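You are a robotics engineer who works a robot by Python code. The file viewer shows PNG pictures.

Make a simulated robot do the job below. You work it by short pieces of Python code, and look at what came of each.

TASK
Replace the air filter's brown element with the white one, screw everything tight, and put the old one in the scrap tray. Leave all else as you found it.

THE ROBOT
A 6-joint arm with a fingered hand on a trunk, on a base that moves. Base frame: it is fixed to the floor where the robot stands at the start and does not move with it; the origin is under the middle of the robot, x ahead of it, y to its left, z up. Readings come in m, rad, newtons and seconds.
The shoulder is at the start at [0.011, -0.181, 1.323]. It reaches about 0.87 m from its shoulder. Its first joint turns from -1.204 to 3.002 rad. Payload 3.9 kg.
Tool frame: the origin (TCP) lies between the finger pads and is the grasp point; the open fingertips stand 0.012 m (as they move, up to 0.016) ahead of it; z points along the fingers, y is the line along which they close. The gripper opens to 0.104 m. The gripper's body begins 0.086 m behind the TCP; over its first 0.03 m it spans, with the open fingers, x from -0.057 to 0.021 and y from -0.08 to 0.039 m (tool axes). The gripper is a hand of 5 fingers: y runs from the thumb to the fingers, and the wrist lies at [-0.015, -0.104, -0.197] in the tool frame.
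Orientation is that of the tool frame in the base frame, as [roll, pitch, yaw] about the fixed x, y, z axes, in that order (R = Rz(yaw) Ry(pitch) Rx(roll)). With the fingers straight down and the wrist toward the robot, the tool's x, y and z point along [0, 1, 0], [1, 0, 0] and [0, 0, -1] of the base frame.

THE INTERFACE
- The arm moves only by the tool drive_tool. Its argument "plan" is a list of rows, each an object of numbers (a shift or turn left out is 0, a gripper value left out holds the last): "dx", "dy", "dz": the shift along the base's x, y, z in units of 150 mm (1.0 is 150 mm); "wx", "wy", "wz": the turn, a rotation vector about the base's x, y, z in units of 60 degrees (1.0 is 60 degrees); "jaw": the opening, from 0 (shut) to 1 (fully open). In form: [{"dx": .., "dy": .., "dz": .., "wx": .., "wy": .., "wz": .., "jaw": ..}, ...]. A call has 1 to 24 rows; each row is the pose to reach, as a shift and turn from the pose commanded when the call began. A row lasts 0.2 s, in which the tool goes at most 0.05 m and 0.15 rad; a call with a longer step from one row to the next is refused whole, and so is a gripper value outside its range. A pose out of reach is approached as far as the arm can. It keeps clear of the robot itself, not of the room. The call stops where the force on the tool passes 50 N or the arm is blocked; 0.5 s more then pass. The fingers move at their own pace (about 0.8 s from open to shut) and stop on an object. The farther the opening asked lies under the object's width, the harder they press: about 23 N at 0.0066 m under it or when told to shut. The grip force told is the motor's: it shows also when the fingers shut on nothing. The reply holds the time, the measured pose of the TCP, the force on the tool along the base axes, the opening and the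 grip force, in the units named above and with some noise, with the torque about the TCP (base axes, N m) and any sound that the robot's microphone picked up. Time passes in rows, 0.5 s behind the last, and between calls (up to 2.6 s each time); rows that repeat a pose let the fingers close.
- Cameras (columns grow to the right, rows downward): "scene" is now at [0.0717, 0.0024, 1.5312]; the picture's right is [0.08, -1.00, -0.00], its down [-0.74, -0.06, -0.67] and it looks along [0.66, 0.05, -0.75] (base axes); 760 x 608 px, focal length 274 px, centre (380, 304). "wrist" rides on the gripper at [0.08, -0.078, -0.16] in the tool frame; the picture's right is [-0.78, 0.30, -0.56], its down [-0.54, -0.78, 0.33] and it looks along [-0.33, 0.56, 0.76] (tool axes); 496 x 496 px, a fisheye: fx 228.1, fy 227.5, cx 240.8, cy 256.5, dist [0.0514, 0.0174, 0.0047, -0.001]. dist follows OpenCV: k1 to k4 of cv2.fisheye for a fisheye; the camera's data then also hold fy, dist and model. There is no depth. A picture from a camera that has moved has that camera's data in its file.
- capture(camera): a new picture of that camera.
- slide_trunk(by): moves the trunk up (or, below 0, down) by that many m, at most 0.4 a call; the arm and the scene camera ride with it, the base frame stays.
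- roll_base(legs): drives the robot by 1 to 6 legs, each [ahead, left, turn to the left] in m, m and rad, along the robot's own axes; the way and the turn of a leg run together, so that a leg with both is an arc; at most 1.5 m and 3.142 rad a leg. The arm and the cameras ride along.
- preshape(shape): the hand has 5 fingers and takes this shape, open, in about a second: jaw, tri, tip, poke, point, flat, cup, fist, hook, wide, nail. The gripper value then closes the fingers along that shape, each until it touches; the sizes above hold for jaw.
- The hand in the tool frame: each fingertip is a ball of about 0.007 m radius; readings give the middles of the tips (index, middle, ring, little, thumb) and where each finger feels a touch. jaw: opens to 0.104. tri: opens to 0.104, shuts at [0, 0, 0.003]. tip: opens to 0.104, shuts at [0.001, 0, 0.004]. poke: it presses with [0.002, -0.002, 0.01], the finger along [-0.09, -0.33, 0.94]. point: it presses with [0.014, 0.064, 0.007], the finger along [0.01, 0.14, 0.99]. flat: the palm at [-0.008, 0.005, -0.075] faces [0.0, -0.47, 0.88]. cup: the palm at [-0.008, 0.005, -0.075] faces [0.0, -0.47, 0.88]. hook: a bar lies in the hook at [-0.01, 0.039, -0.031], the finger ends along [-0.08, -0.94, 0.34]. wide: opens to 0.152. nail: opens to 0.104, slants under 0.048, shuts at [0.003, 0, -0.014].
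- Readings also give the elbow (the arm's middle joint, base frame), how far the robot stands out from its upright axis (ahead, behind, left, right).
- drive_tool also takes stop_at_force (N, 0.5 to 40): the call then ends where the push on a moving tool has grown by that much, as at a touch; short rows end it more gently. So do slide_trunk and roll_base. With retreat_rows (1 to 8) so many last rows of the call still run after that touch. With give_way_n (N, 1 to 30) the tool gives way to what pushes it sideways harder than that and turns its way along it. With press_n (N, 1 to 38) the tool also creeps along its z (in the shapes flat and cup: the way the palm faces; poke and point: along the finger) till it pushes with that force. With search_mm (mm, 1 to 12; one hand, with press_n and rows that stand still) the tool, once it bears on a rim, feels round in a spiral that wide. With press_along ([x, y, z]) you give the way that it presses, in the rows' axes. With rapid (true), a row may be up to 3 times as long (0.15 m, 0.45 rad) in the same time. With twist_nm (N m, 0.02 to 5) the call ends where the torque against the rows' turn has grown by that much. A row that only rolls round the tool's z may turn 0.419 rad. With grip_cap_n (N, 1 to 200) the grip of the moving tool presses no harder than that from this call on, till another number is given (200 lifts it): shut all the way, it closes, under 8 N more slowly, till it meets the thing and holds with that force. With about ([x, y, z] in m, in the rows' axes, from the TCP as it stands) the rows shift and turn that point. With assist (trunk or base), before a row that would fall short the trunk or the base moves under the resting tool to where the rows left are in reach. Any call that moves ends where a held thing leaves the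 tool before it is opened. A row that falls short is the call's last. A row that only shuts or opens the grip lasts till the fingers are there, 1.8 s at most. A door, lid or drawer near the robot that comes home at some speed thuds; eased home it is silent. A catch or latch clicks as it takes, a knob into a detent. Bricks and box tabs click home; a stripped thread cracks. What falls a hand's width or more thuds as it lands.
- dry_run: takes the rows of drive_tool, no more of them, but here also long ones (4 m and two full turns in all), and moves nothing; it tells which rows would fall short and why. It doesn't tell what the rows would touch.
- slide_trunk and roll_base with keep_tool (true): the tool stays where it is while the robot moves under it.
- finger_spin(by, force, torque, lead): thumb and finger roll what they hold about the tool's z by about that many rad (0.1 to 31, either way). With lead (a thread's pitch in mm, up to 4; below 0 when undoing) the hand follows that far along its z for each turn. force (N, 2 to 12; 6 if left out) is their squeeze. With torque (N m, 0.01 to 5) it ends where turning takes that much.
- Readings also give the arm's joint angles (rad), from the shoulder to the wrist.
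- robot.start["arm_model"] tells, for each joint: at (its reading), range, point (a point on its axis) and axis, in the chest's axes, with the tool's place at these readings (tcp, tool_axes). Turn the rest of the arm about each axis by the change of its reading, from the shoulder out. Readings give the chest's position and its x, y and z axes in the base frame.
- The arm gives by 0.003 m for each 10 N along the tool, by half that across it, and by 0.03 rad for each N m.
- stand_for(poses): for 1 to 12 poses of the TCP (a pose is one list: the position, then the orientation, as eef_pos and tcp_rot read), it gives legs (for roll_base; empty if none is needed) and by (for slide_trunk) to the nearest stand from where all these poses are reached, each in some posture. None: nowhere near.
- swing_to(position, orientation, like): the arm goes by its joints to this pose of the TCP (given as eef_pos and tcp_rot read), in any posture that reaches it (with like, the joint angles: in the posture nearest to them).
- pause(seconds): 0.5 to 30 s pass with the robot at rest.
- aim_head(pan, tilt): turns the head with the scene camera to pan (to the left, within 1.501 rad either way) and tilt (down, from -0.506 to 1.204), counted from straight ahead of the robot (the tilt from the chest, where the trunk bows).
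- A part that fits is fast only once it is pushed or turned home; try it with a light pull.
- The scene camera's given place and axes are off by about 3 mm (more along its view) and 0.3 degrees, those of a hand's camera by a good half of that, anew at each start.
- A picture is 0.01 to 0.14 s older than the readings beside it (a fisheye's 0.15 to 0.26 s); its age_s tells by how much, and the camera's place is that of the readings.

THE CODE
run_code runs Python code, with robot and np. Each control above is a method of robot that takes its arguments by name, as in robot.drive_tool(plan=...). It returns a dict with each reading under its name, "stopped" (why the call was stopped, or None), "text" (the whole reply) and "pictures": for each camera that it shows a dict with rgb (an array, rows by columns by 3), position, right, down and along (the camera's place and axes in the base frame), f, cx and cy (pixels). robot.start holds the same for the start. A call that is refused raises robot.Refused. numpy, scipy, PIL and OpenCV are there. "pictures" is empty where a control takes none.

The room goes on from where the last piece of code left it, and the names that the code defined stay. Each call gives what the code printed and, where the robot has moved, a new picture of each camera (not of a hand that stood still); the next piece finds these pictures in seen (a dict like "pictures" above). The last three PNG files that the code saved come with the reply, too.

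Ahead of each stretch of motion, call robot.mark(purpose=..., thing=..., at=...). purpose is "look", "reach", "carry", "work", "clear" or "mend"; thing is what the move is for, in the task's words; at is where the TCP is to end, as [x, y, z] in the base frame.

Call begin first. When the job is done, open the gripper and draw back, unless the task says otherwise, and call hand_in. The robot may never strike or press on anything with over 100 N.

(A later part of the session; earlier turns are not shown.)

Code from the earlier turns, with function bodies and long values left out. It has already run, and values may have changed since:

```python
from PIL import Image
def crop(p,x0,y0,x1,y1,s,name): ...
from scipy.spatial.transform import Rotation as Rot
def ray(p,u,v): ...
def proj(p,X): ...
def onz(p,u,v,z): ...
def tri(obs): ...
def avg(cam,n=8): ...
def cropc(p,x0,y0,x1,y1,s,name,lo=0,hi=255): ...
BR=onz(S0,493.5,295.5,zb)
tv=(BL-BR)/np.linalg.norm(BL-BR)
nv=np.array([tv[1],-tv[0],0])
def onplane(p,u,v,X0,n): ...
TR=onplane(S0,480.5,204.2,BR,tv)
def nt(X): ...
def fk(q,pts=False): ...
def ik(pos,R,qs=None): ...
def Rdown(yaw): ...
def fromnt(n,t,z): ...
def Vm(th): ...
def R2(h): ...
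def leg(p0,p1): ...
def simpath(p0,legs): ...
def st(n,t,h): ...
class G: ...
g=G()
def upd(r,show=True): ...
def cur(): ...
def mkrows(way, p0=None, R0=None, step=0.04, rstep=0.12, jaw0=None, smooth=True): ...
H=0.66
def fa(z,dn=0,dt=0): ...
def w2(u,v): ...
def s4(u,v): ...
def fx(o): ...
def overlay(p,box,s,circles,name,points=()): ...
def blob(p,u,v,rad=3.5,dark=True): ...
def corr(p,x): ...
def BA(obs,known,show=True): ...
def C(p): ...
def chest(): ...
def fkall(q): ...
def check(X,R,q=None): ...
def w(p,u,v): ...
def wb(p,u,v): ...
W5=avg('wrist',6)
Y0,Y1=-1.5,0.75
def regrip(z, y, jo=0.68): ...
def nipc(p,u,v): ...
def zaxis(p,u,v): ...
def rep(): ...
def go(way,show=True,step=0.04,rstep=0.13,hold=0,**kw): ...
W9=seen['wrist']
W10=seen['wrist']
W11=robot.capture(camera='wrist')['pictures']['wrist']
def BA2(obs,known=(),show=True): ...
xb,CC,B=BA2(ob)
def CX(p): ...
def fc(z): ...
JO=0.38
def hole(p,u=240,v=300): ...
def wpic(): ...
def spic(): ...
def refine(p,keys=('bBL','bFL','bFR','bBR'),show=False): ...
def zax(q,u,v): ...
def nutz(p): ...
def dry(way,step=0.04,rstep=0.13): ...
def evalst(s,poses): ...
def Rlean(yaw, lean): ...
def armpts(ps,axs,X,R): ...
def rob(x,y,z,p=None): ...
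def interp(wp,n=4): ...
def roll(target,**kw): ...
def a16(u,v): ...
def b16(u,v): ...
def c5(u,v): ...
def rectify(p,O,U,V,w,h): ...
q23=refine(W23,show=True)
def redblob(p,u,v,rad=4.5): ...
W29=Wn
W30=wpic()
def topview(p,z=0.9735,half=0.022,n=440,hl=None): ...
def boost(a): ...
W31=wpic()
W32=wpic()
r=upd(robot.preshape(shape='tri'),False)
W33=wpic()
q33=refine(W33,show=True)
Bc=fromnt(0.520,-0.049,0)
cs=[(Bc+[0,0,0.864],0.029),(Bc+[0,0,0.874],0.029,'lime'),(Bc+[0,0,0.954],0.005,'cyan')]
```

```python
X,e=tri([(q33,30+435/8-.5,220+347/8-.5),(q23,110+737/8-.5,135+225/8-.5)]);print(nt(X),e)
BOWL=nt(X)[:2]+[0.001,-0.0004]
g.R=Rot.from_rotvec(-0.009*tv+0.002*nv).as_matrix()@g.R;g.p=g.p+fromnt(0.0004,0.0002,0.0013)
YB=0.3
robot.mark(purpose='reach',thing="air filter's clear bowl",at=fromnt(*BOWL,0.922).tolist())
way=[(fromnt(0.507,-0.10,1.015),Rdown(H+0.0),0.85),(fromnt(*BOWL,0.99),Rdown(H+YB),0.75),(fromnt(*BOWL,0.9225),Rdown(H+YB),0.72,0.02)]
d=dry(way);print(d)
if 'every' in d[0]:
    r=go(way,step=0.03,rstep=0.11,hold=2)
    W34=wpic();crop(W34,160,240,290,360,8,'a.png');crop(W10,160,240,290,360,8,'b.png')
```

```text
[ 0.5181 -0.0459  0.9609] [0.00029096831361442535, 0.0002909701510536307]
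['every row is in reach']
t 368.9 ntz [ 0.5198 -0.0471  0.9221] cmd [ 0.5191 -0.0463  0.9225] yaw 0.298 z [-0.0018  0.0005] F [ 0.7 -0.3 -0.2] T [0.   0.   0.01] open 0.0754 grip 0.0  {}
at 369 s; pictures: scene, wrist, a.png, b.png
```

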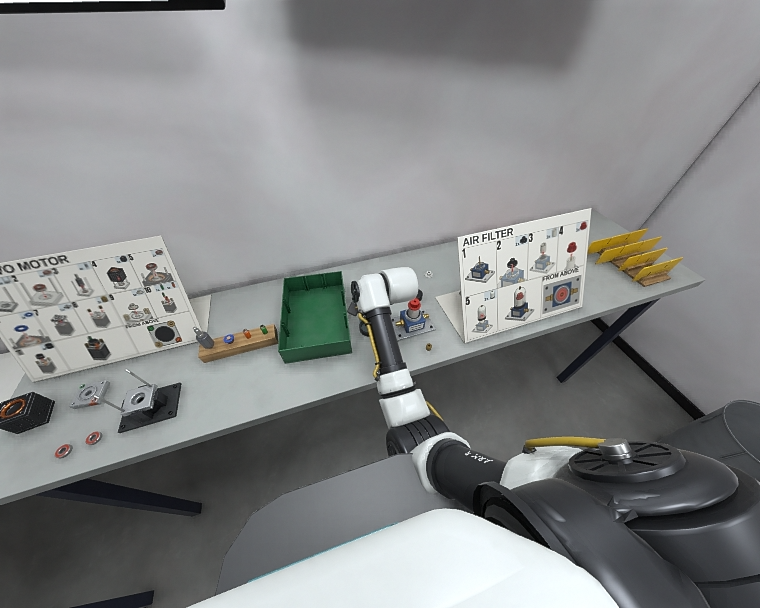

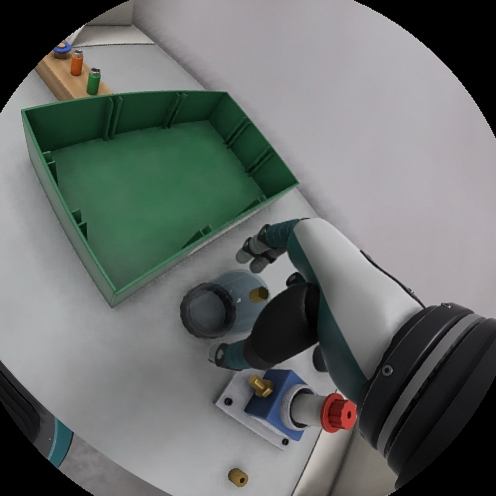

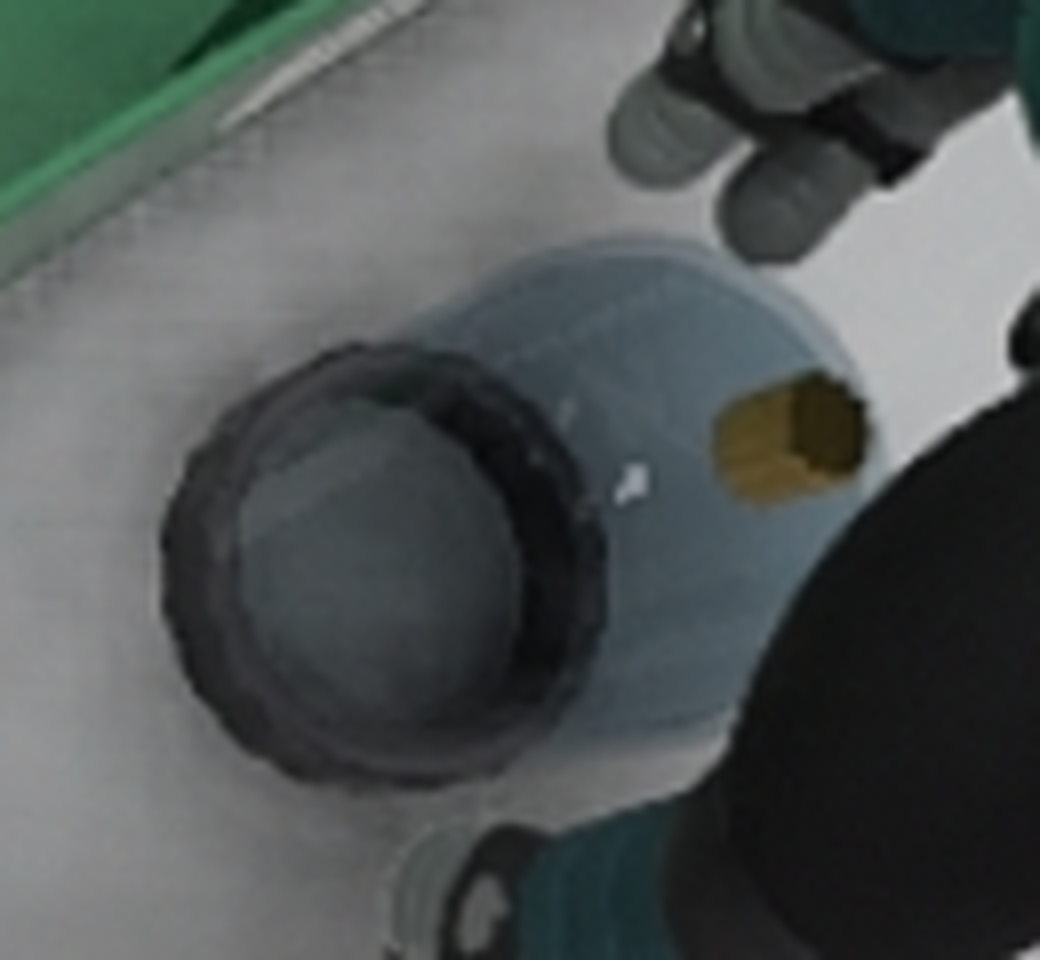

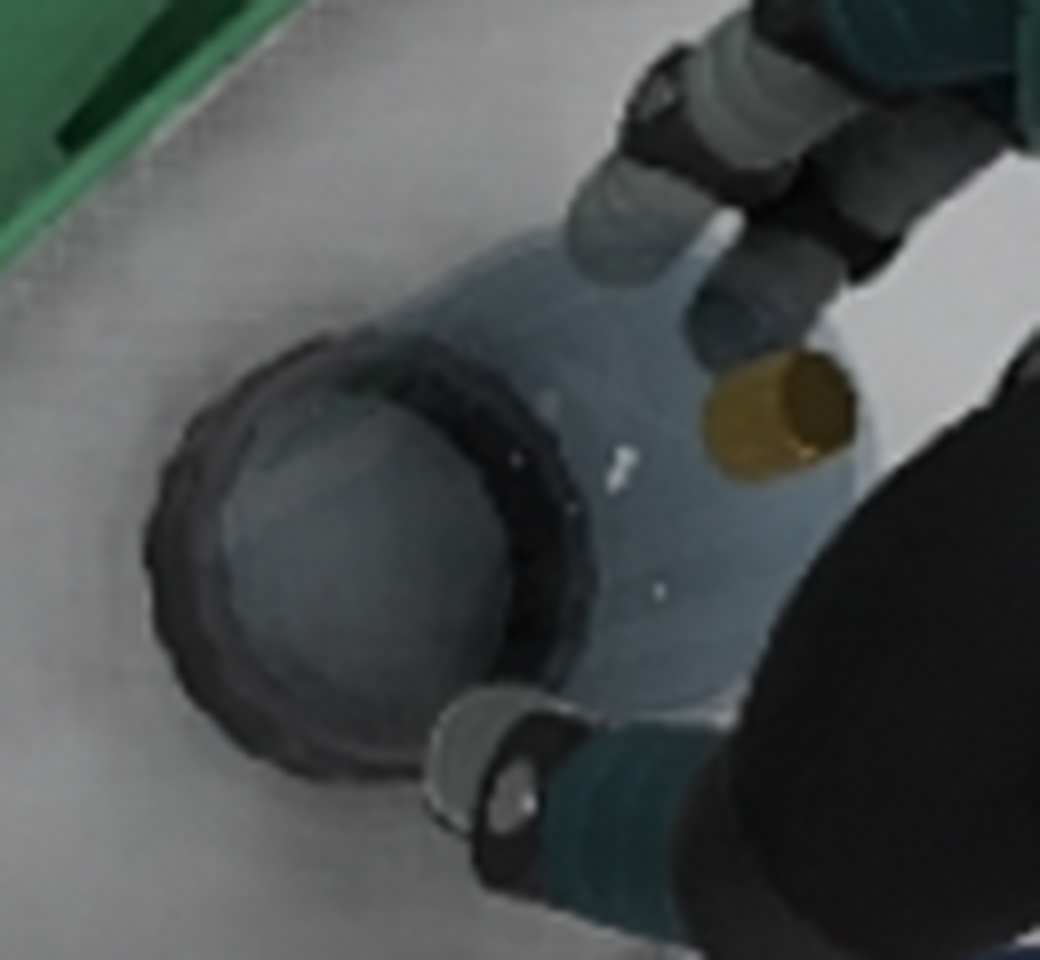

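```python
r=go([(g.p,g.R,0.0)],hold=1);print(r['touch'])
W35=wpic()
robot.mark(purpose='carry',thing="air filter's clear bowl",at=fa(0.977).tolist())
FA=np.array([0.4900,-0.1728])
way=[(fromnt(*BOWL,0.945),g.R,None,0.012),(fromnt(BOWL[0]-0.002,BOWL[1]-0.01,1.035),Rdown(H+0.35)),(fromnt(0.503,-0.115,1.062),Rdown(H+0.55)),(fa(1.06),Rdown(H+Y1)),(fa(1.042),Rdown(H+Y1),None,0.01)]
d=dry(way);print(d)
if 'every' in d[0]:
    r=go(way,step=0.03,rstep=0.11,hold=2);print(r['touch'])
    W36=wpic();q36=refine(W36,show=True);p36=cur()
    zb_=p36[0][2]-0.9222+0.864
    overlay(q36,(150,245,290,365),8,[(fc(zb_),0.029),(fc(zb_+0.0969),0.005,'cyan')],'a.png');crop(W35,150,245,290,365,8,'b.png');crop(spic(),385,255,445,340,12,'c.png')
```

```text
t 370.7 ntz [ 0.5197 -0.0471  0.9225] cmd [ 0.5191 -0.0463  0.9225] yaw 0.298 z [0.0003 0.0011] F [0.1 0.  0. ] T [-0.02 -0.02  0.03] open 0.0452 grip 23.1  {}
[[0.0071, 0.0252, 0.0037], [-0.0066, 0.0239, 0.0042], None, None, [0.001, -0.028, 0.0028]]
['every row is in reach']
t 373.9 ntz [ 0.4901 -0.1713  1.0418] cmd [ 0.49   -0.1728  1.042 ] yaw 0.744 z [0.0014 0.0067] F [-0.2 -0.  -0.7] T [-0.   -0.04 -0.01] open 0.041 grip 23.0  {}
[[0.0073, 0.0241, 0.0047], [-0.0068, 0.0234, 0.0044], None, None, [-0.0001, -0.0284, 0.0034]]
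4 [-0.4209 -0.6702  0.0722  2.0287 -1.3499 -0.7336]
at 374 s; pictures: scene, wrist, a.png, b.png, c.png
```

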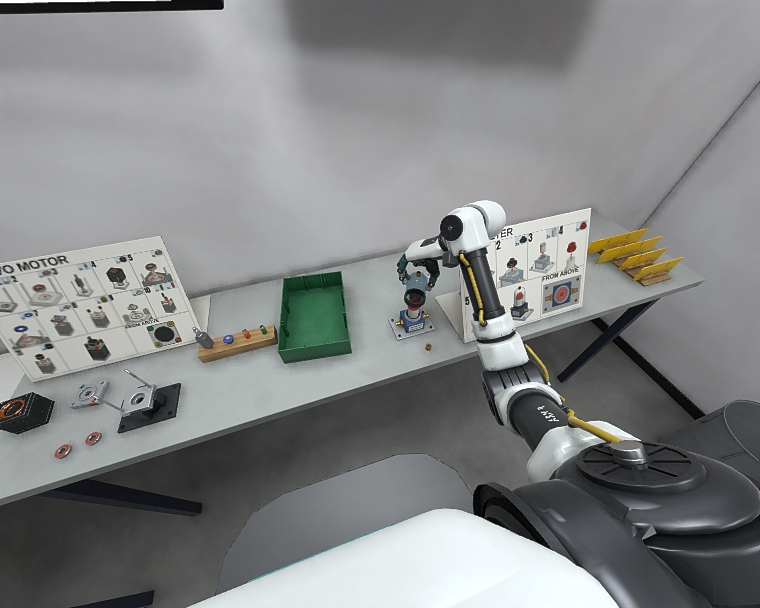

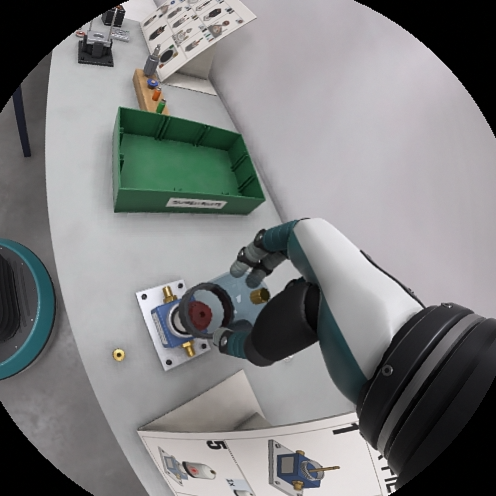

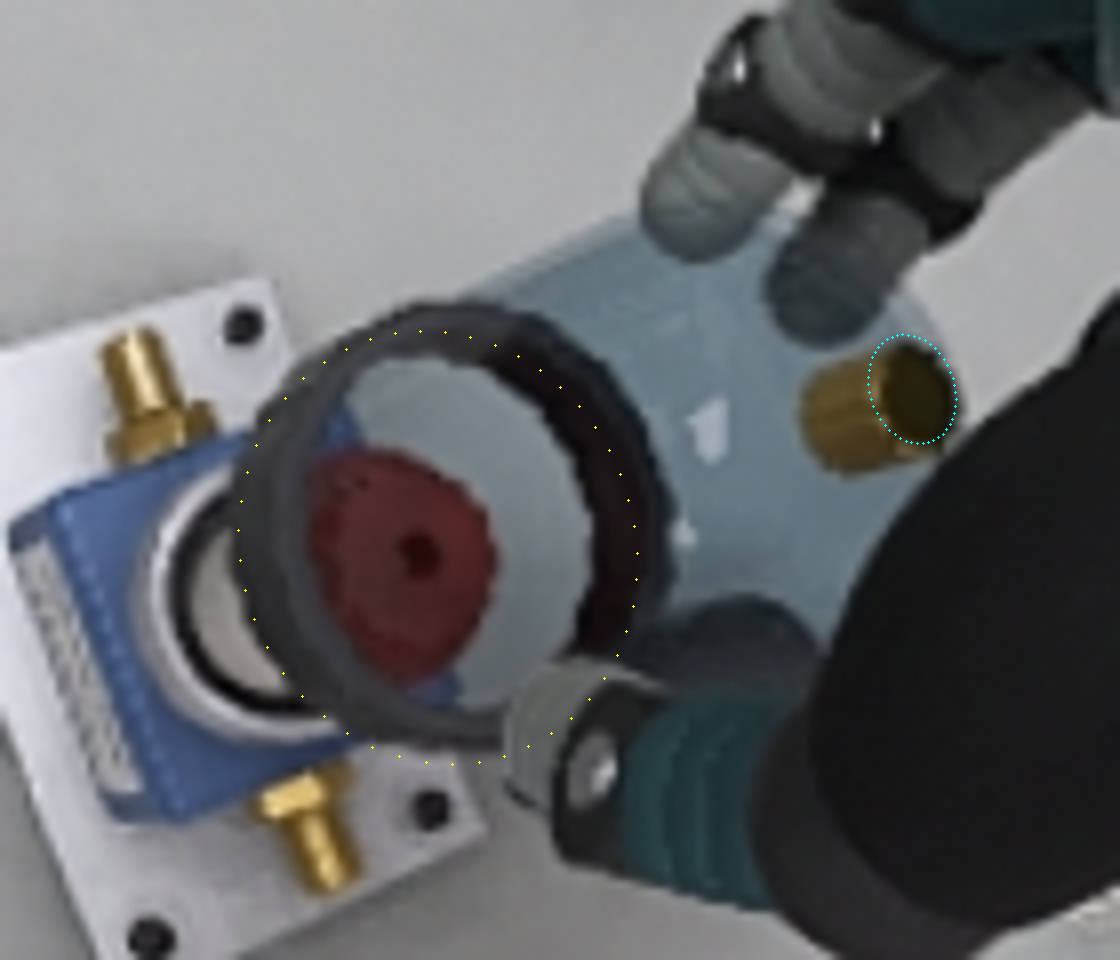

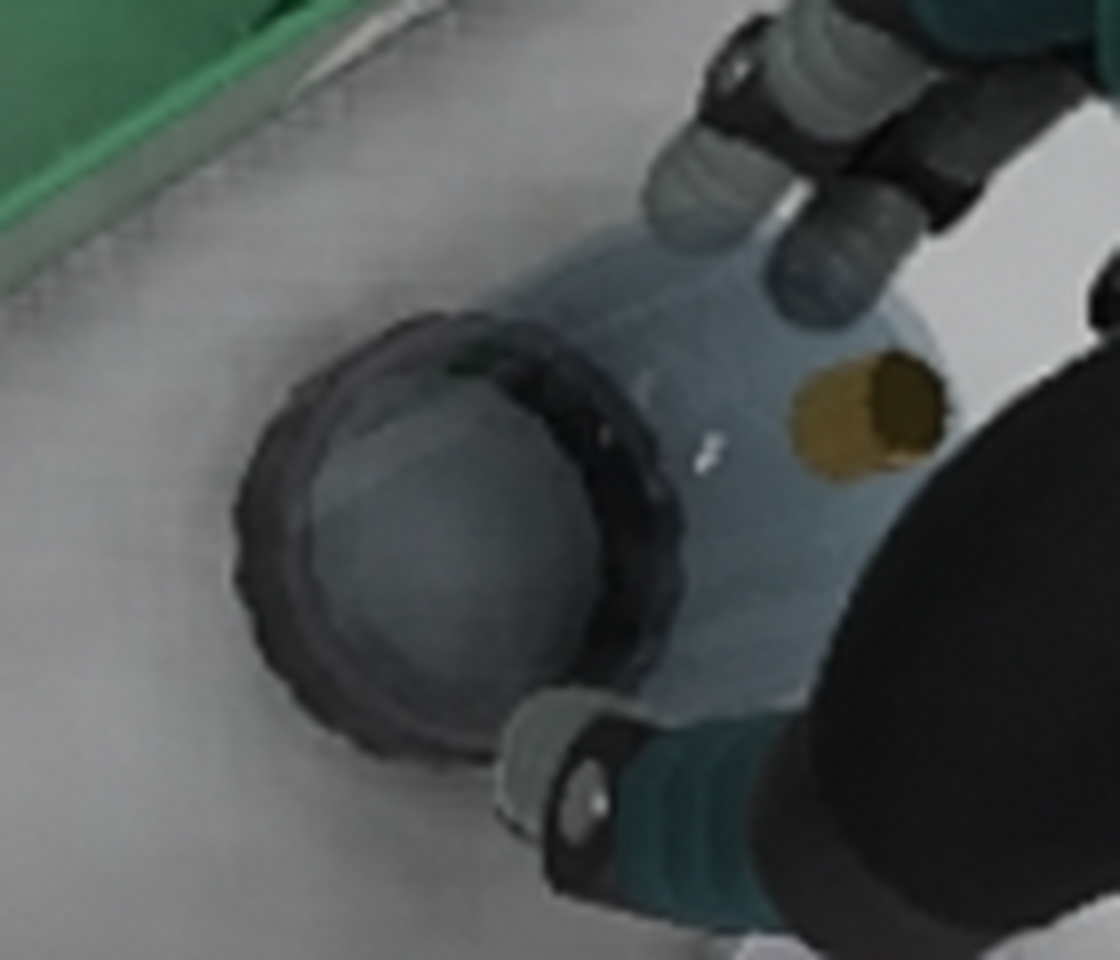

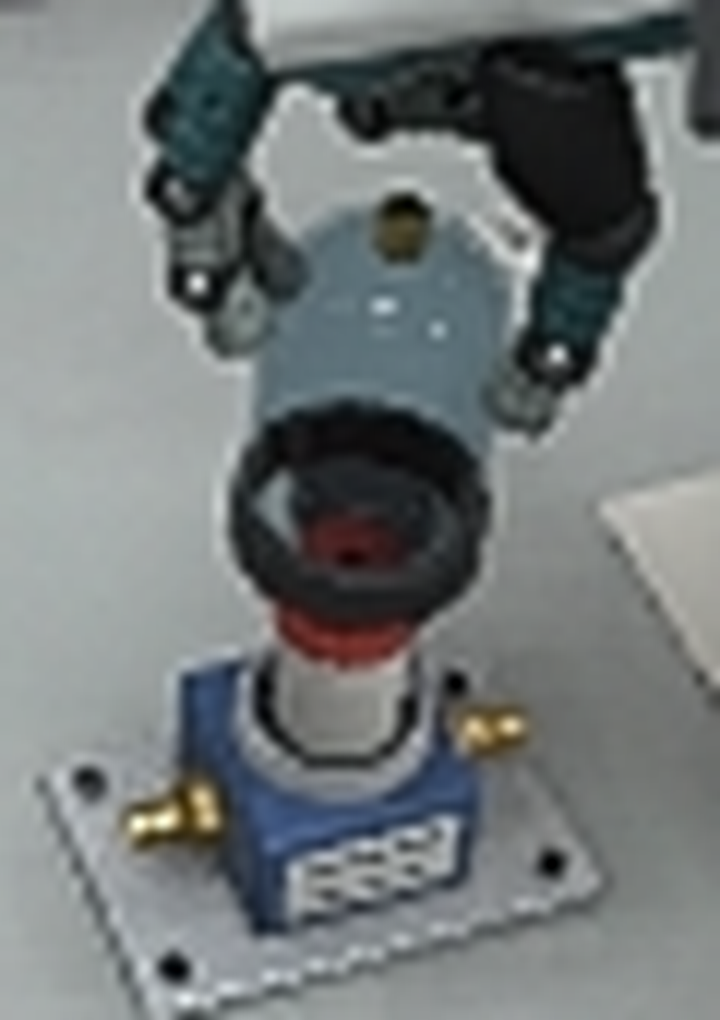

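```python
Rb=Rot.from_rotvec(-0.014*nv).as_matrix()@Rdown(H+Y1)
dB=(0.0,-0.0007)
r=go([(fa(1.03,*dB),Rb,None,0.005),(fa(0.992,*dB),Rb,None,0.005),(fa(0.966,*dB),Rb,None,0.002)],stop_at_force=3);print(r['touch'])
W37=wpic();q37=refine(W37,show=True);p37=cur()
zb_=p37[0][2]-0.9222+0.864
overlay(q37,(150,245,290,365),8,[(fc(zb_),0.029),(fc(zb_+0.0969),0.005,'cyan')],'a.png');crop(W9,150,245,290,365,8,'b.png');crop(spic(),385,265,445,340,12,'c.png')
```

```text
t 378.5 ntz [ 0.4912 -0.1723  0.9776] cmd [ 0.49   -0.1735  0.9776] yaw 0.746 z [ 0.0035 -0.009 ] F [1.4 0.3 0.3] T [ 0.03 -0.04  0.02] open 0.0405 grip 23.3 STOP: stopped in row 20: the force on the tool changed by as much as was asked; the commanded pose now lies on the row's line, as far along as the tool got {}
[[0.0065, 0.0247, 0.004], [-0.0069, 0.025, 0.0037], None, None, [0.0011, -0.0275, 0.0034]]
3 [ 0.7446  0.2759 -0.1047  0.1357  0.5242 -2.2998]
at 379 s; pictures: scene, wrist, a.png, b.png, c.png
```

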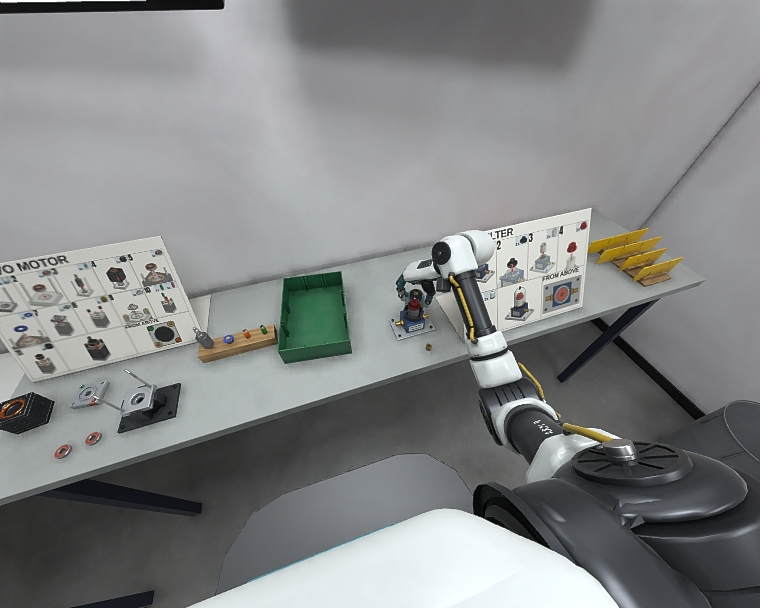

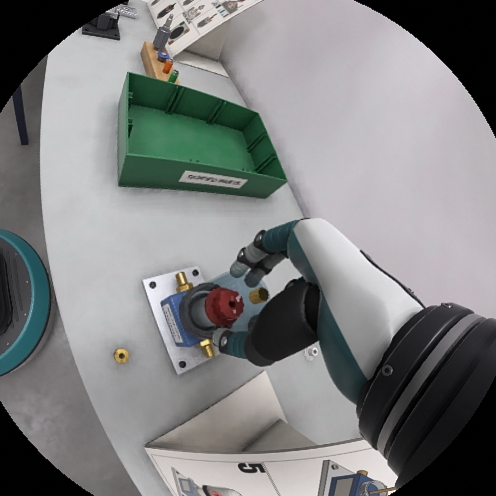

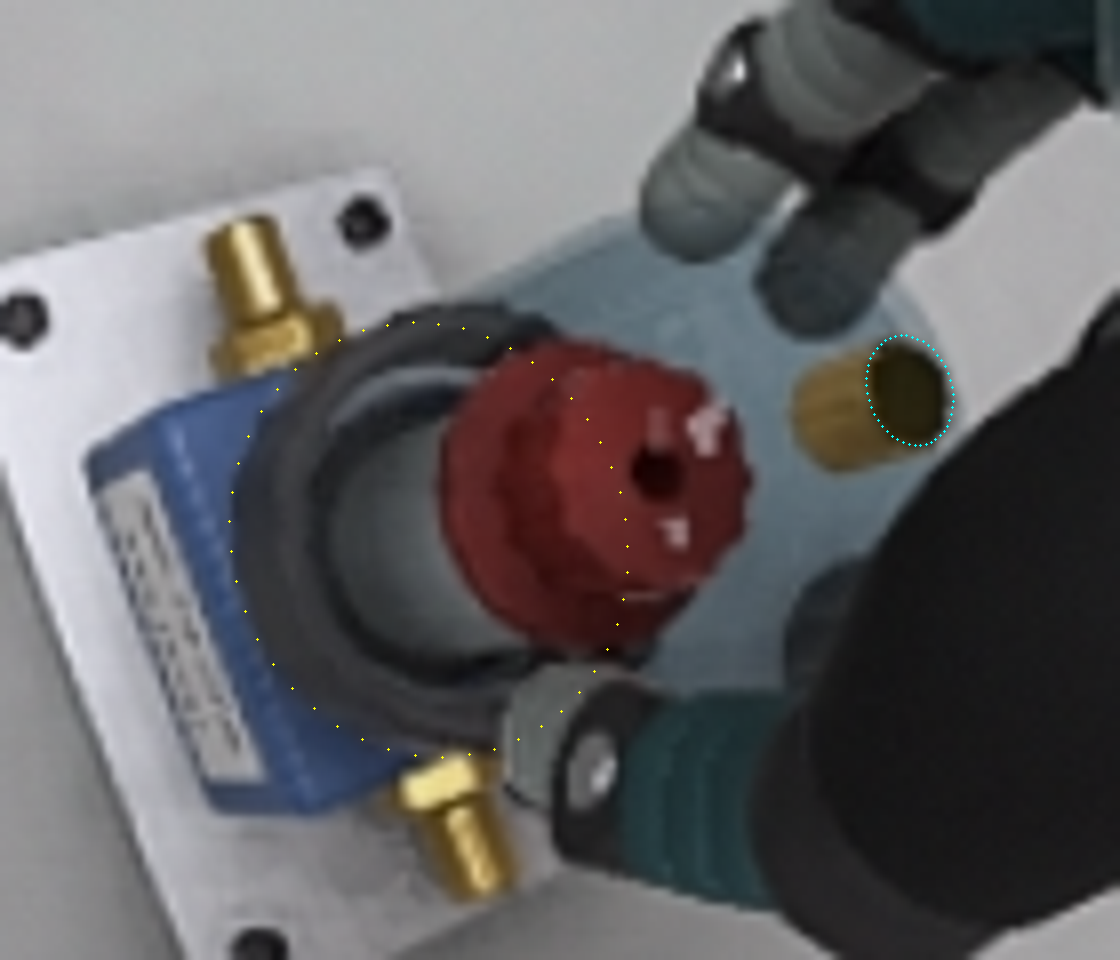

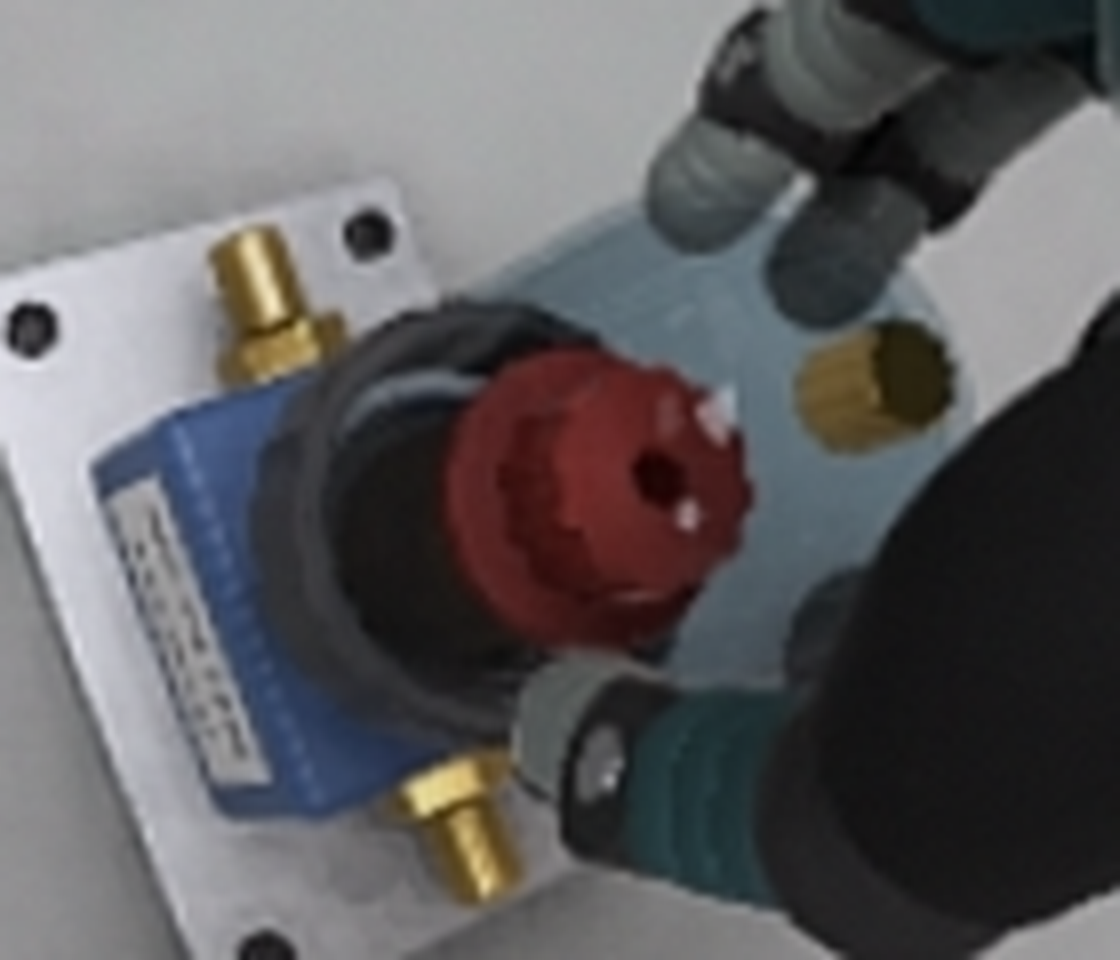

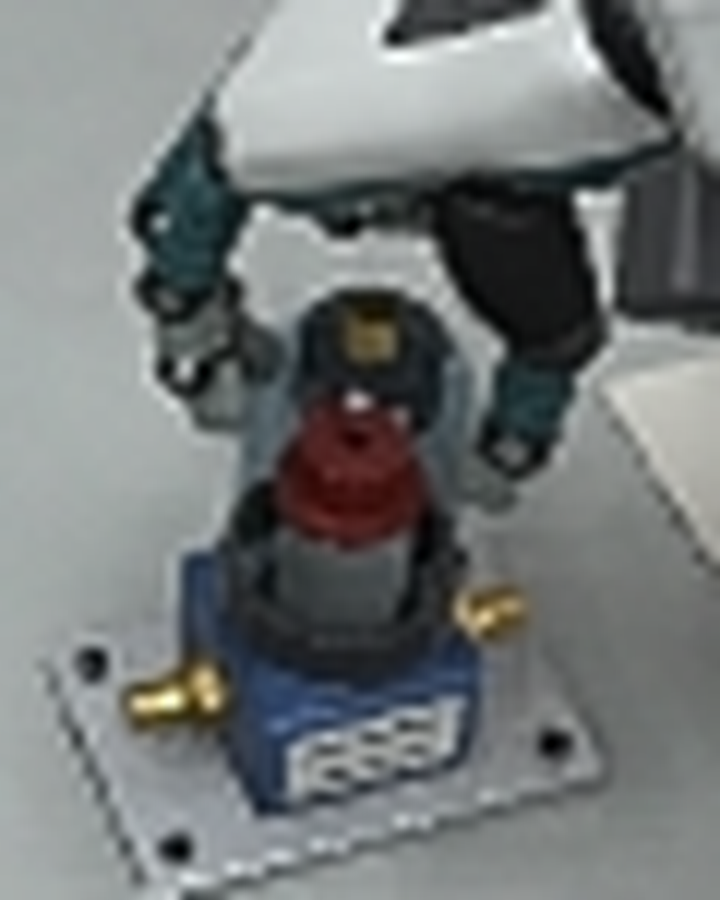

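```python
robot.mark(purpose='work',thing="air filter's clear bowl",at=fa(0.971).tolist())
FA=np.array([0.4902,-0.1729])
Rb2=Rot.from_euler('z',Y0-Y1).as_matrix()@Rot.from_rotvec(-0.007*nv).as_matrix()@Rdown(H+Y1)
r=go([(fa(0.9763,0,-0.0004),Rb),(fa(0.9752),Rb2)],rstep=0.14,hold=2,twist_nm=0.3)
if r['stopped'] is None:
    r=go([(fa(0.9795),g.R)],step=0.002,hold=2)
W38=wpic();crop(W38,150,245,290,365,8,'a.png');crop(spic(),385,265,445,340,12,'c.png')
```

```text
t 382.6 ntz [ 0.491  -0.1733  0.9742] cmd [ 0.4902 -0.1729  0.9752] yaw -1.505 z [-0.0049 -0.0019] F [-0.  -2.5  2.2] T [-0.01 -0.    0.  ] open 0.0408 grip 23.5  {}
t 383.9 ntz [ 0.4908 -0.1732  0.9747] cmd [ 0.4902 -0.1729  0.9795] yaw -1.501 z [-0.0092  0.002 ] F [ 0.  -3.3 -3.9] T [-0.01 -0.   -0.04] open 0.0406 grip 22.8  {}
at 384 s; pictures: scene, wrist, a.png, c.png
```

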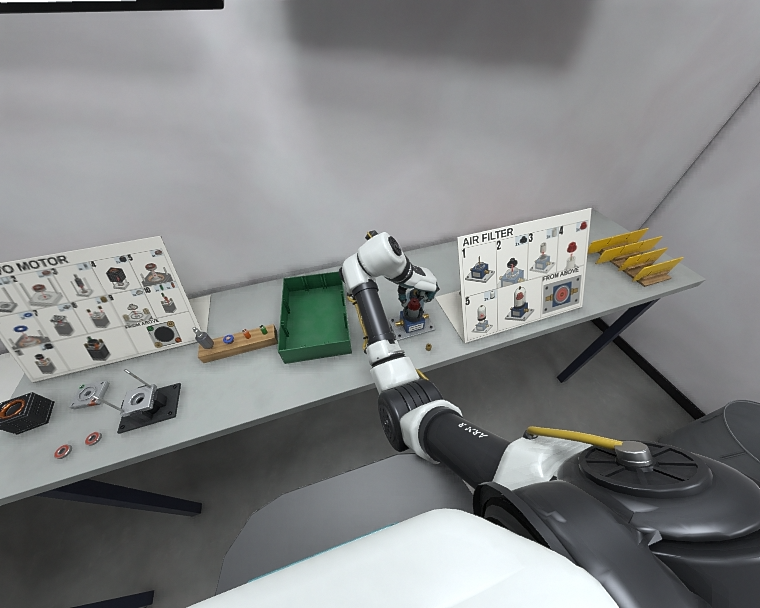

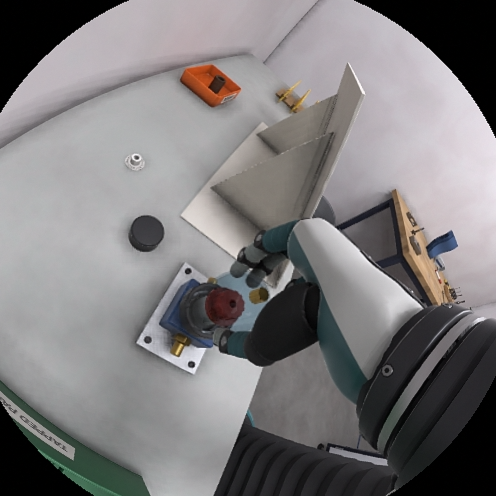

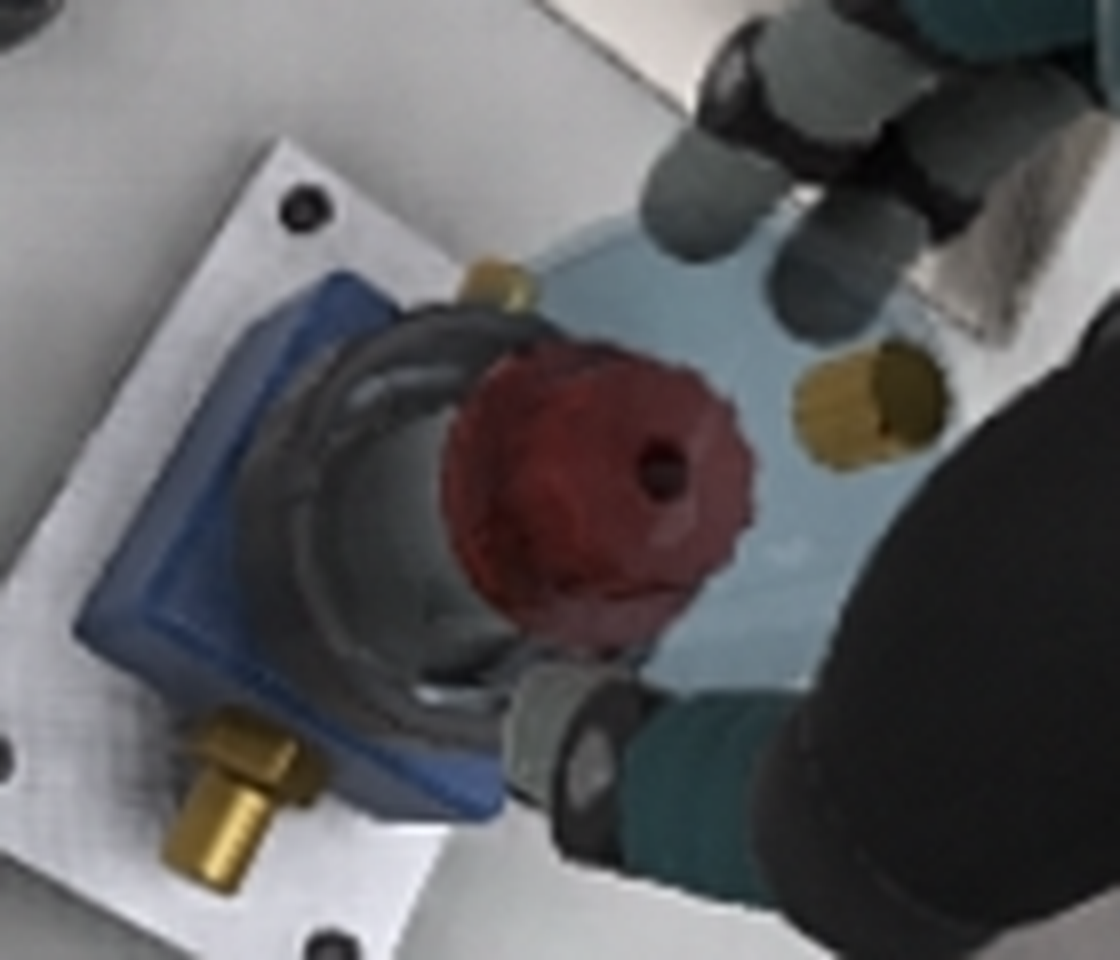

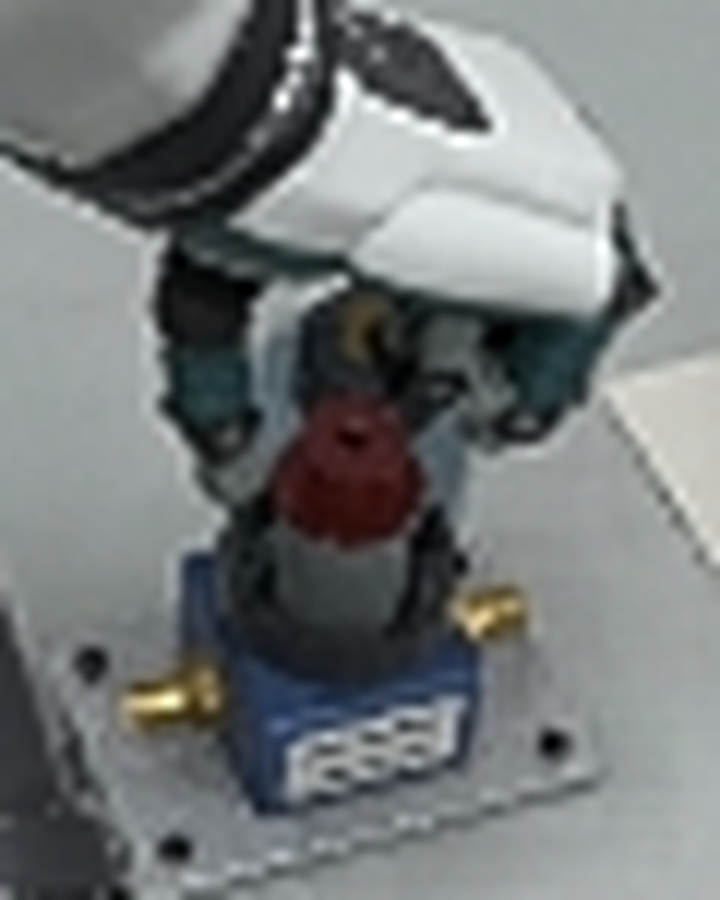

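```python
def nipc2(p,u,v):
    a=p['rgb'].astype(float);yy,xx=np.mgrid[int(v-13):int(v+14),int(u-13):int(u+14)];s=a[yy,xx]
    m=(s[...,1]-s[...,2]>9)&(s[...,0]-s[...,2]>9)
    return xx[m].mean(),yy[m].mean()
def bowlz(p,uv=(259,295)): return zax(refine(p),*nipc2(p,*uv))
print('orig',bowlz(W5,(259,286)),'now',bowlz(W38))
zc=0.9755;tb=2.25;FA=np.array([0.4902,-0.1731])
for k in range(6):
    r=regrip(zc,Y1)
    r=go([(fa(zc-0.0013),Rdown(H+Y0))],rstep=0.33,hold=2,twist_nm=0.2)
    tb+=2.25;zc-=0.0007
    Wn=wpic();print(tb,bowlz(Wn))
    if r['stopped'] or r['torque'][2]>0.12: break
```

```text
orig (1.0046, 0.0002) now (1.0091, -0.0002)
t 391.3 ntz [ 0.4902 -0.1723  0.9741] cmd [ 0.4902 -0.1731  0.9742] yaw -1.504 z [ 0.002  -0.0005] F [-1.1 -0.1  1.6] T [-0.02  0.01  0.03] open 0.0408 grip 22.6  {}
4.5 (1.0081, 0.0001)
t 397.9 ntz [ 0.49   -0.1721  0.9736] cmd [ 0.4902 -0.1731  0.9735] yaw -1.505 z [ 0.0032 -0.0034] F [ 1.8 -1.1  1.1] T [0.05 0.01 0.02] open 0.0417 grip 23.1  {}
6.75 (1.0078, 0.0005)
t 404.3 ntz [ 0.4911 -0.1735  0.9741] cmd [ 0.4902 -0.1731  0.9728] yaw -1.501 z [ 0.0054 -0.0052] F [-1.5  0.8  3.3] T [0.05 0.03 0.04] open 0.0413 grip 22.9  {}
9.0 (1.0073, -0.0001)
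t 410.2 ntz [ 0.4907 -0.1727  0.9724] cmd [ 0.4902 -0.1731  0.9721] yaw -1.507 z [ 0.0082 -0.0031] F [ 0.2 -1.2  1.6] T [0.02 0.01 0.04] open 0.0416 grip 23.1  {}
11.25 (1.0069, 0.0003)
t 416.1 ntz [ 0.4902 -0.1732  0.9717] cmd [ 0.4902 -0.1731  0.9714] yaw -1.502 z [ 0.004  -0.0003] F [-2.2 -0.3  0.2] T [-0.05 -0.02  0.06] open 0.0413 grip 23.3  {}
13.5 (1.0068, -0.0001)
t 422.0 ntz [ 0.4902 -0.1727  0.9711] cmd [ 0.4902 -0.1731  0.9707] yaw -1.502 z [ 0.0063 -0.0042] F [-2.4 -1.   1.2] T [-0.05 -0.01  0.03] open 0.0408 grip 23.4  {}
15.75 (1.006, 0.0)
at 422 s; pictures: scene, wrist
```

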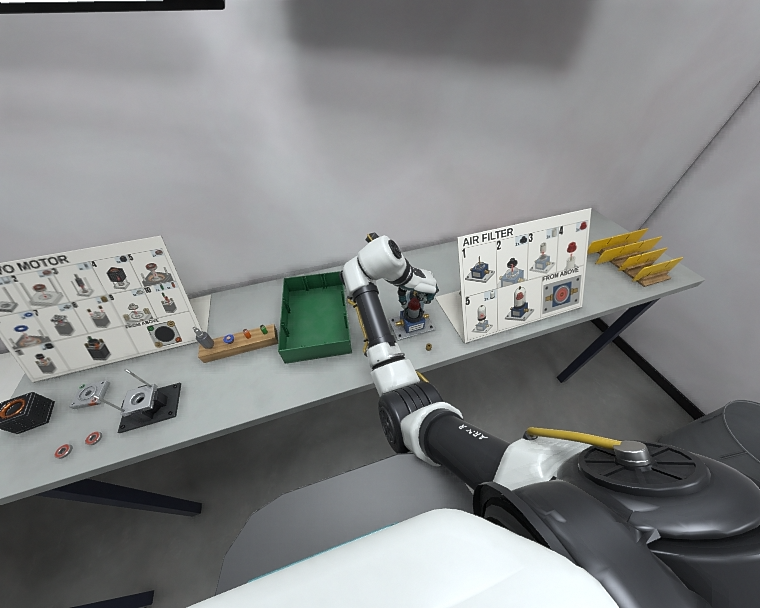

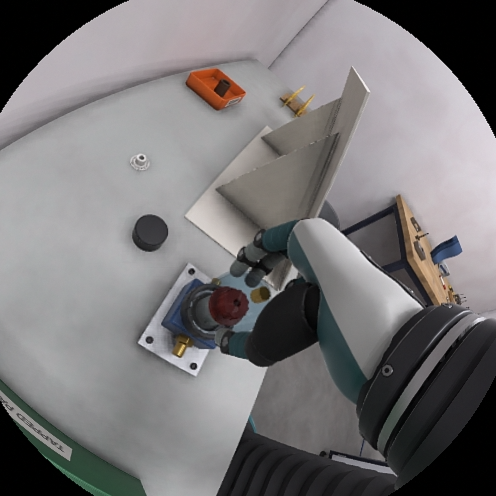

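```python
for k in range(3):
    r=regrip(zc,Y1);t0=r['torque'][2]
    r=go([(fa(zc-0.001),Rdown(H+Y0))],rstep=0.13,hold=2,twist_nm=0.4)
    tb+=2.25;zc-=0.0005
    Wn=wpic();print(tb,t0,bowlz(Wn),r['touch'])
    if r['stopped'] or r['torque'][2]>0.12: break
crop(Wn,150,245,290,365,8,'a.png')
```

```text
t 430.5 ntz [ 0.4909 -0.1721  0.9699] cmd [ 0.4902 -0.1731  0.9703] yaw -1.500 z [ 0.008 -0.   ] F [1.4 0.7 1.4] T [-0.   -0.04  0.04] open 0.0411 grip 23.2  {}
18.0 -0.02 (1.0038, -0.0003) [[0.0084, 0.0263, 0.0048], [-0.008, 0.0255, 0.0045], None, None, [0.0006, -0.0268, 0.0033]]
t 438.1 ntz [ 0.4901 -0.173   0.9683] cmd [ 0.4902 -0.1731  0.9703] yaw -0.363 z [0.0006 0.0062] F [0.3 0.3 0.4] T [0.   0.04 0.42] open 0.041 grip 22.9 STOP: stopped in row 10: the torque grew by the amount asked; the commanded pose is now the measured one {}
20.25 0.07 (1.0037, -0.0003) [[0.0095, 0.0252, 0.0044], [-0.0068, 0.0246, 0.0049], None, None, [-0.0023, -0.0255, 0.0022]]
at 438 s; pictures: scene, wrist, a.png
```

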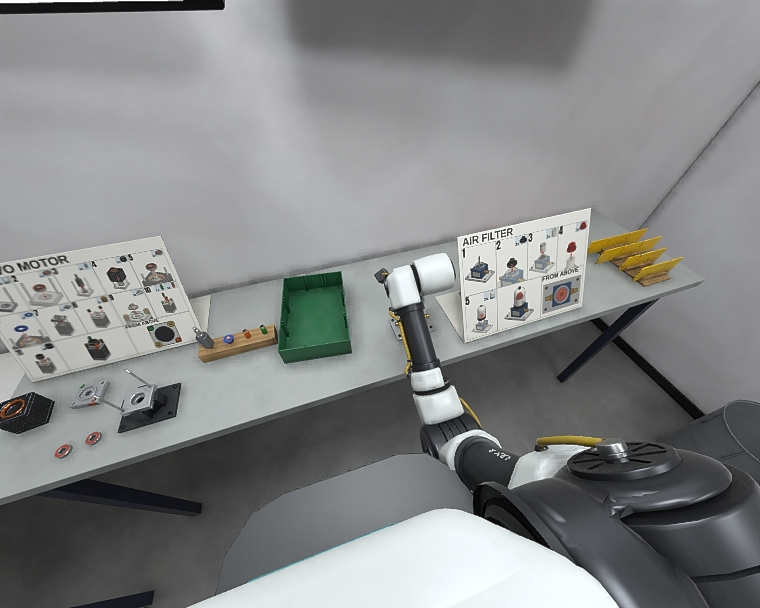

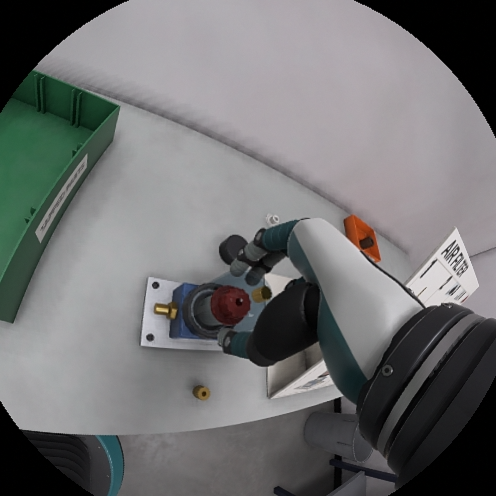

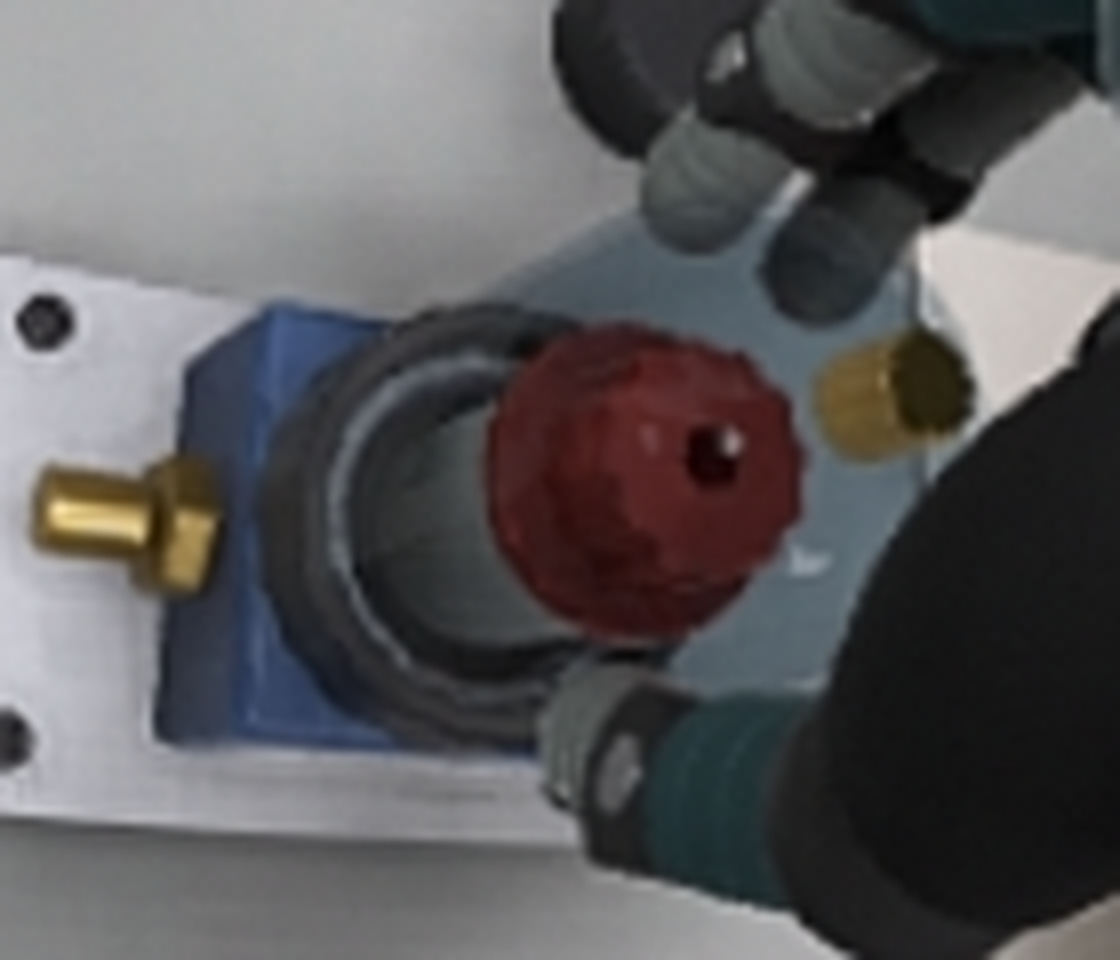

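```python
g.p=fromnt(0.4901,-0.173,0.9688);g.R=Rdown(H-0.363)
Xf=fromnt(0.45,-0.20,1.13);Rf=Rot.from_rotvec(-0.25*tv).as_matrix()@Rdown(H)
robot.mark(purpose='clear',thing="air filter",at=Xf.tolist())
way=[(g.p,g.R,0.8),(fa(1.04),g.R,1.0,0.025),(Xf,Rf,1.0)]
d=dry(way);print(d)
if 'every' in d[0]:
    r=go(way,step=0.03,rstep=0.1,hold=1)
    Wf=wpic();Sf=spic()
    crop(Sf,370,255,470,365,9,'a.png');crop(Wf,40,230,260,440,5,'b.png')
    for n,X in dict(cardBL=B['cardBL'],brass=B['brass'],black=fromnt(0.59,-0.231,0.88)).items(): print(n,proj(C(Sf),X))
    print('card TR',proj(C(Sf),TR+[0,0,0.005]),'BR',proj(C(Sf),BR))
    crop(Sf,440,190,720,360,4,'c.png')
```

```text
['every row is in reach']
t 441.4 ntz [ 0.4503 -0.1989  1.1306] cmd [ 0.45 -0.2   1.13] yaw -0.017 z [0.2432 0.0041] F [-0.6 -0.6  0.8] T [-0.   -0.02 -0.02] open 0.1027 grip 0.0  {}
cardBL [[464.6166 342.568 ]]
brass [[429.121  345.4539]]
black [[416.5662 293.8778]]
card TR [[591.2046 208.2772]] BR [[580.8791 308.4751]]
at 441 s; pictures: scene, wrist, a.png, b.png, c.png
```

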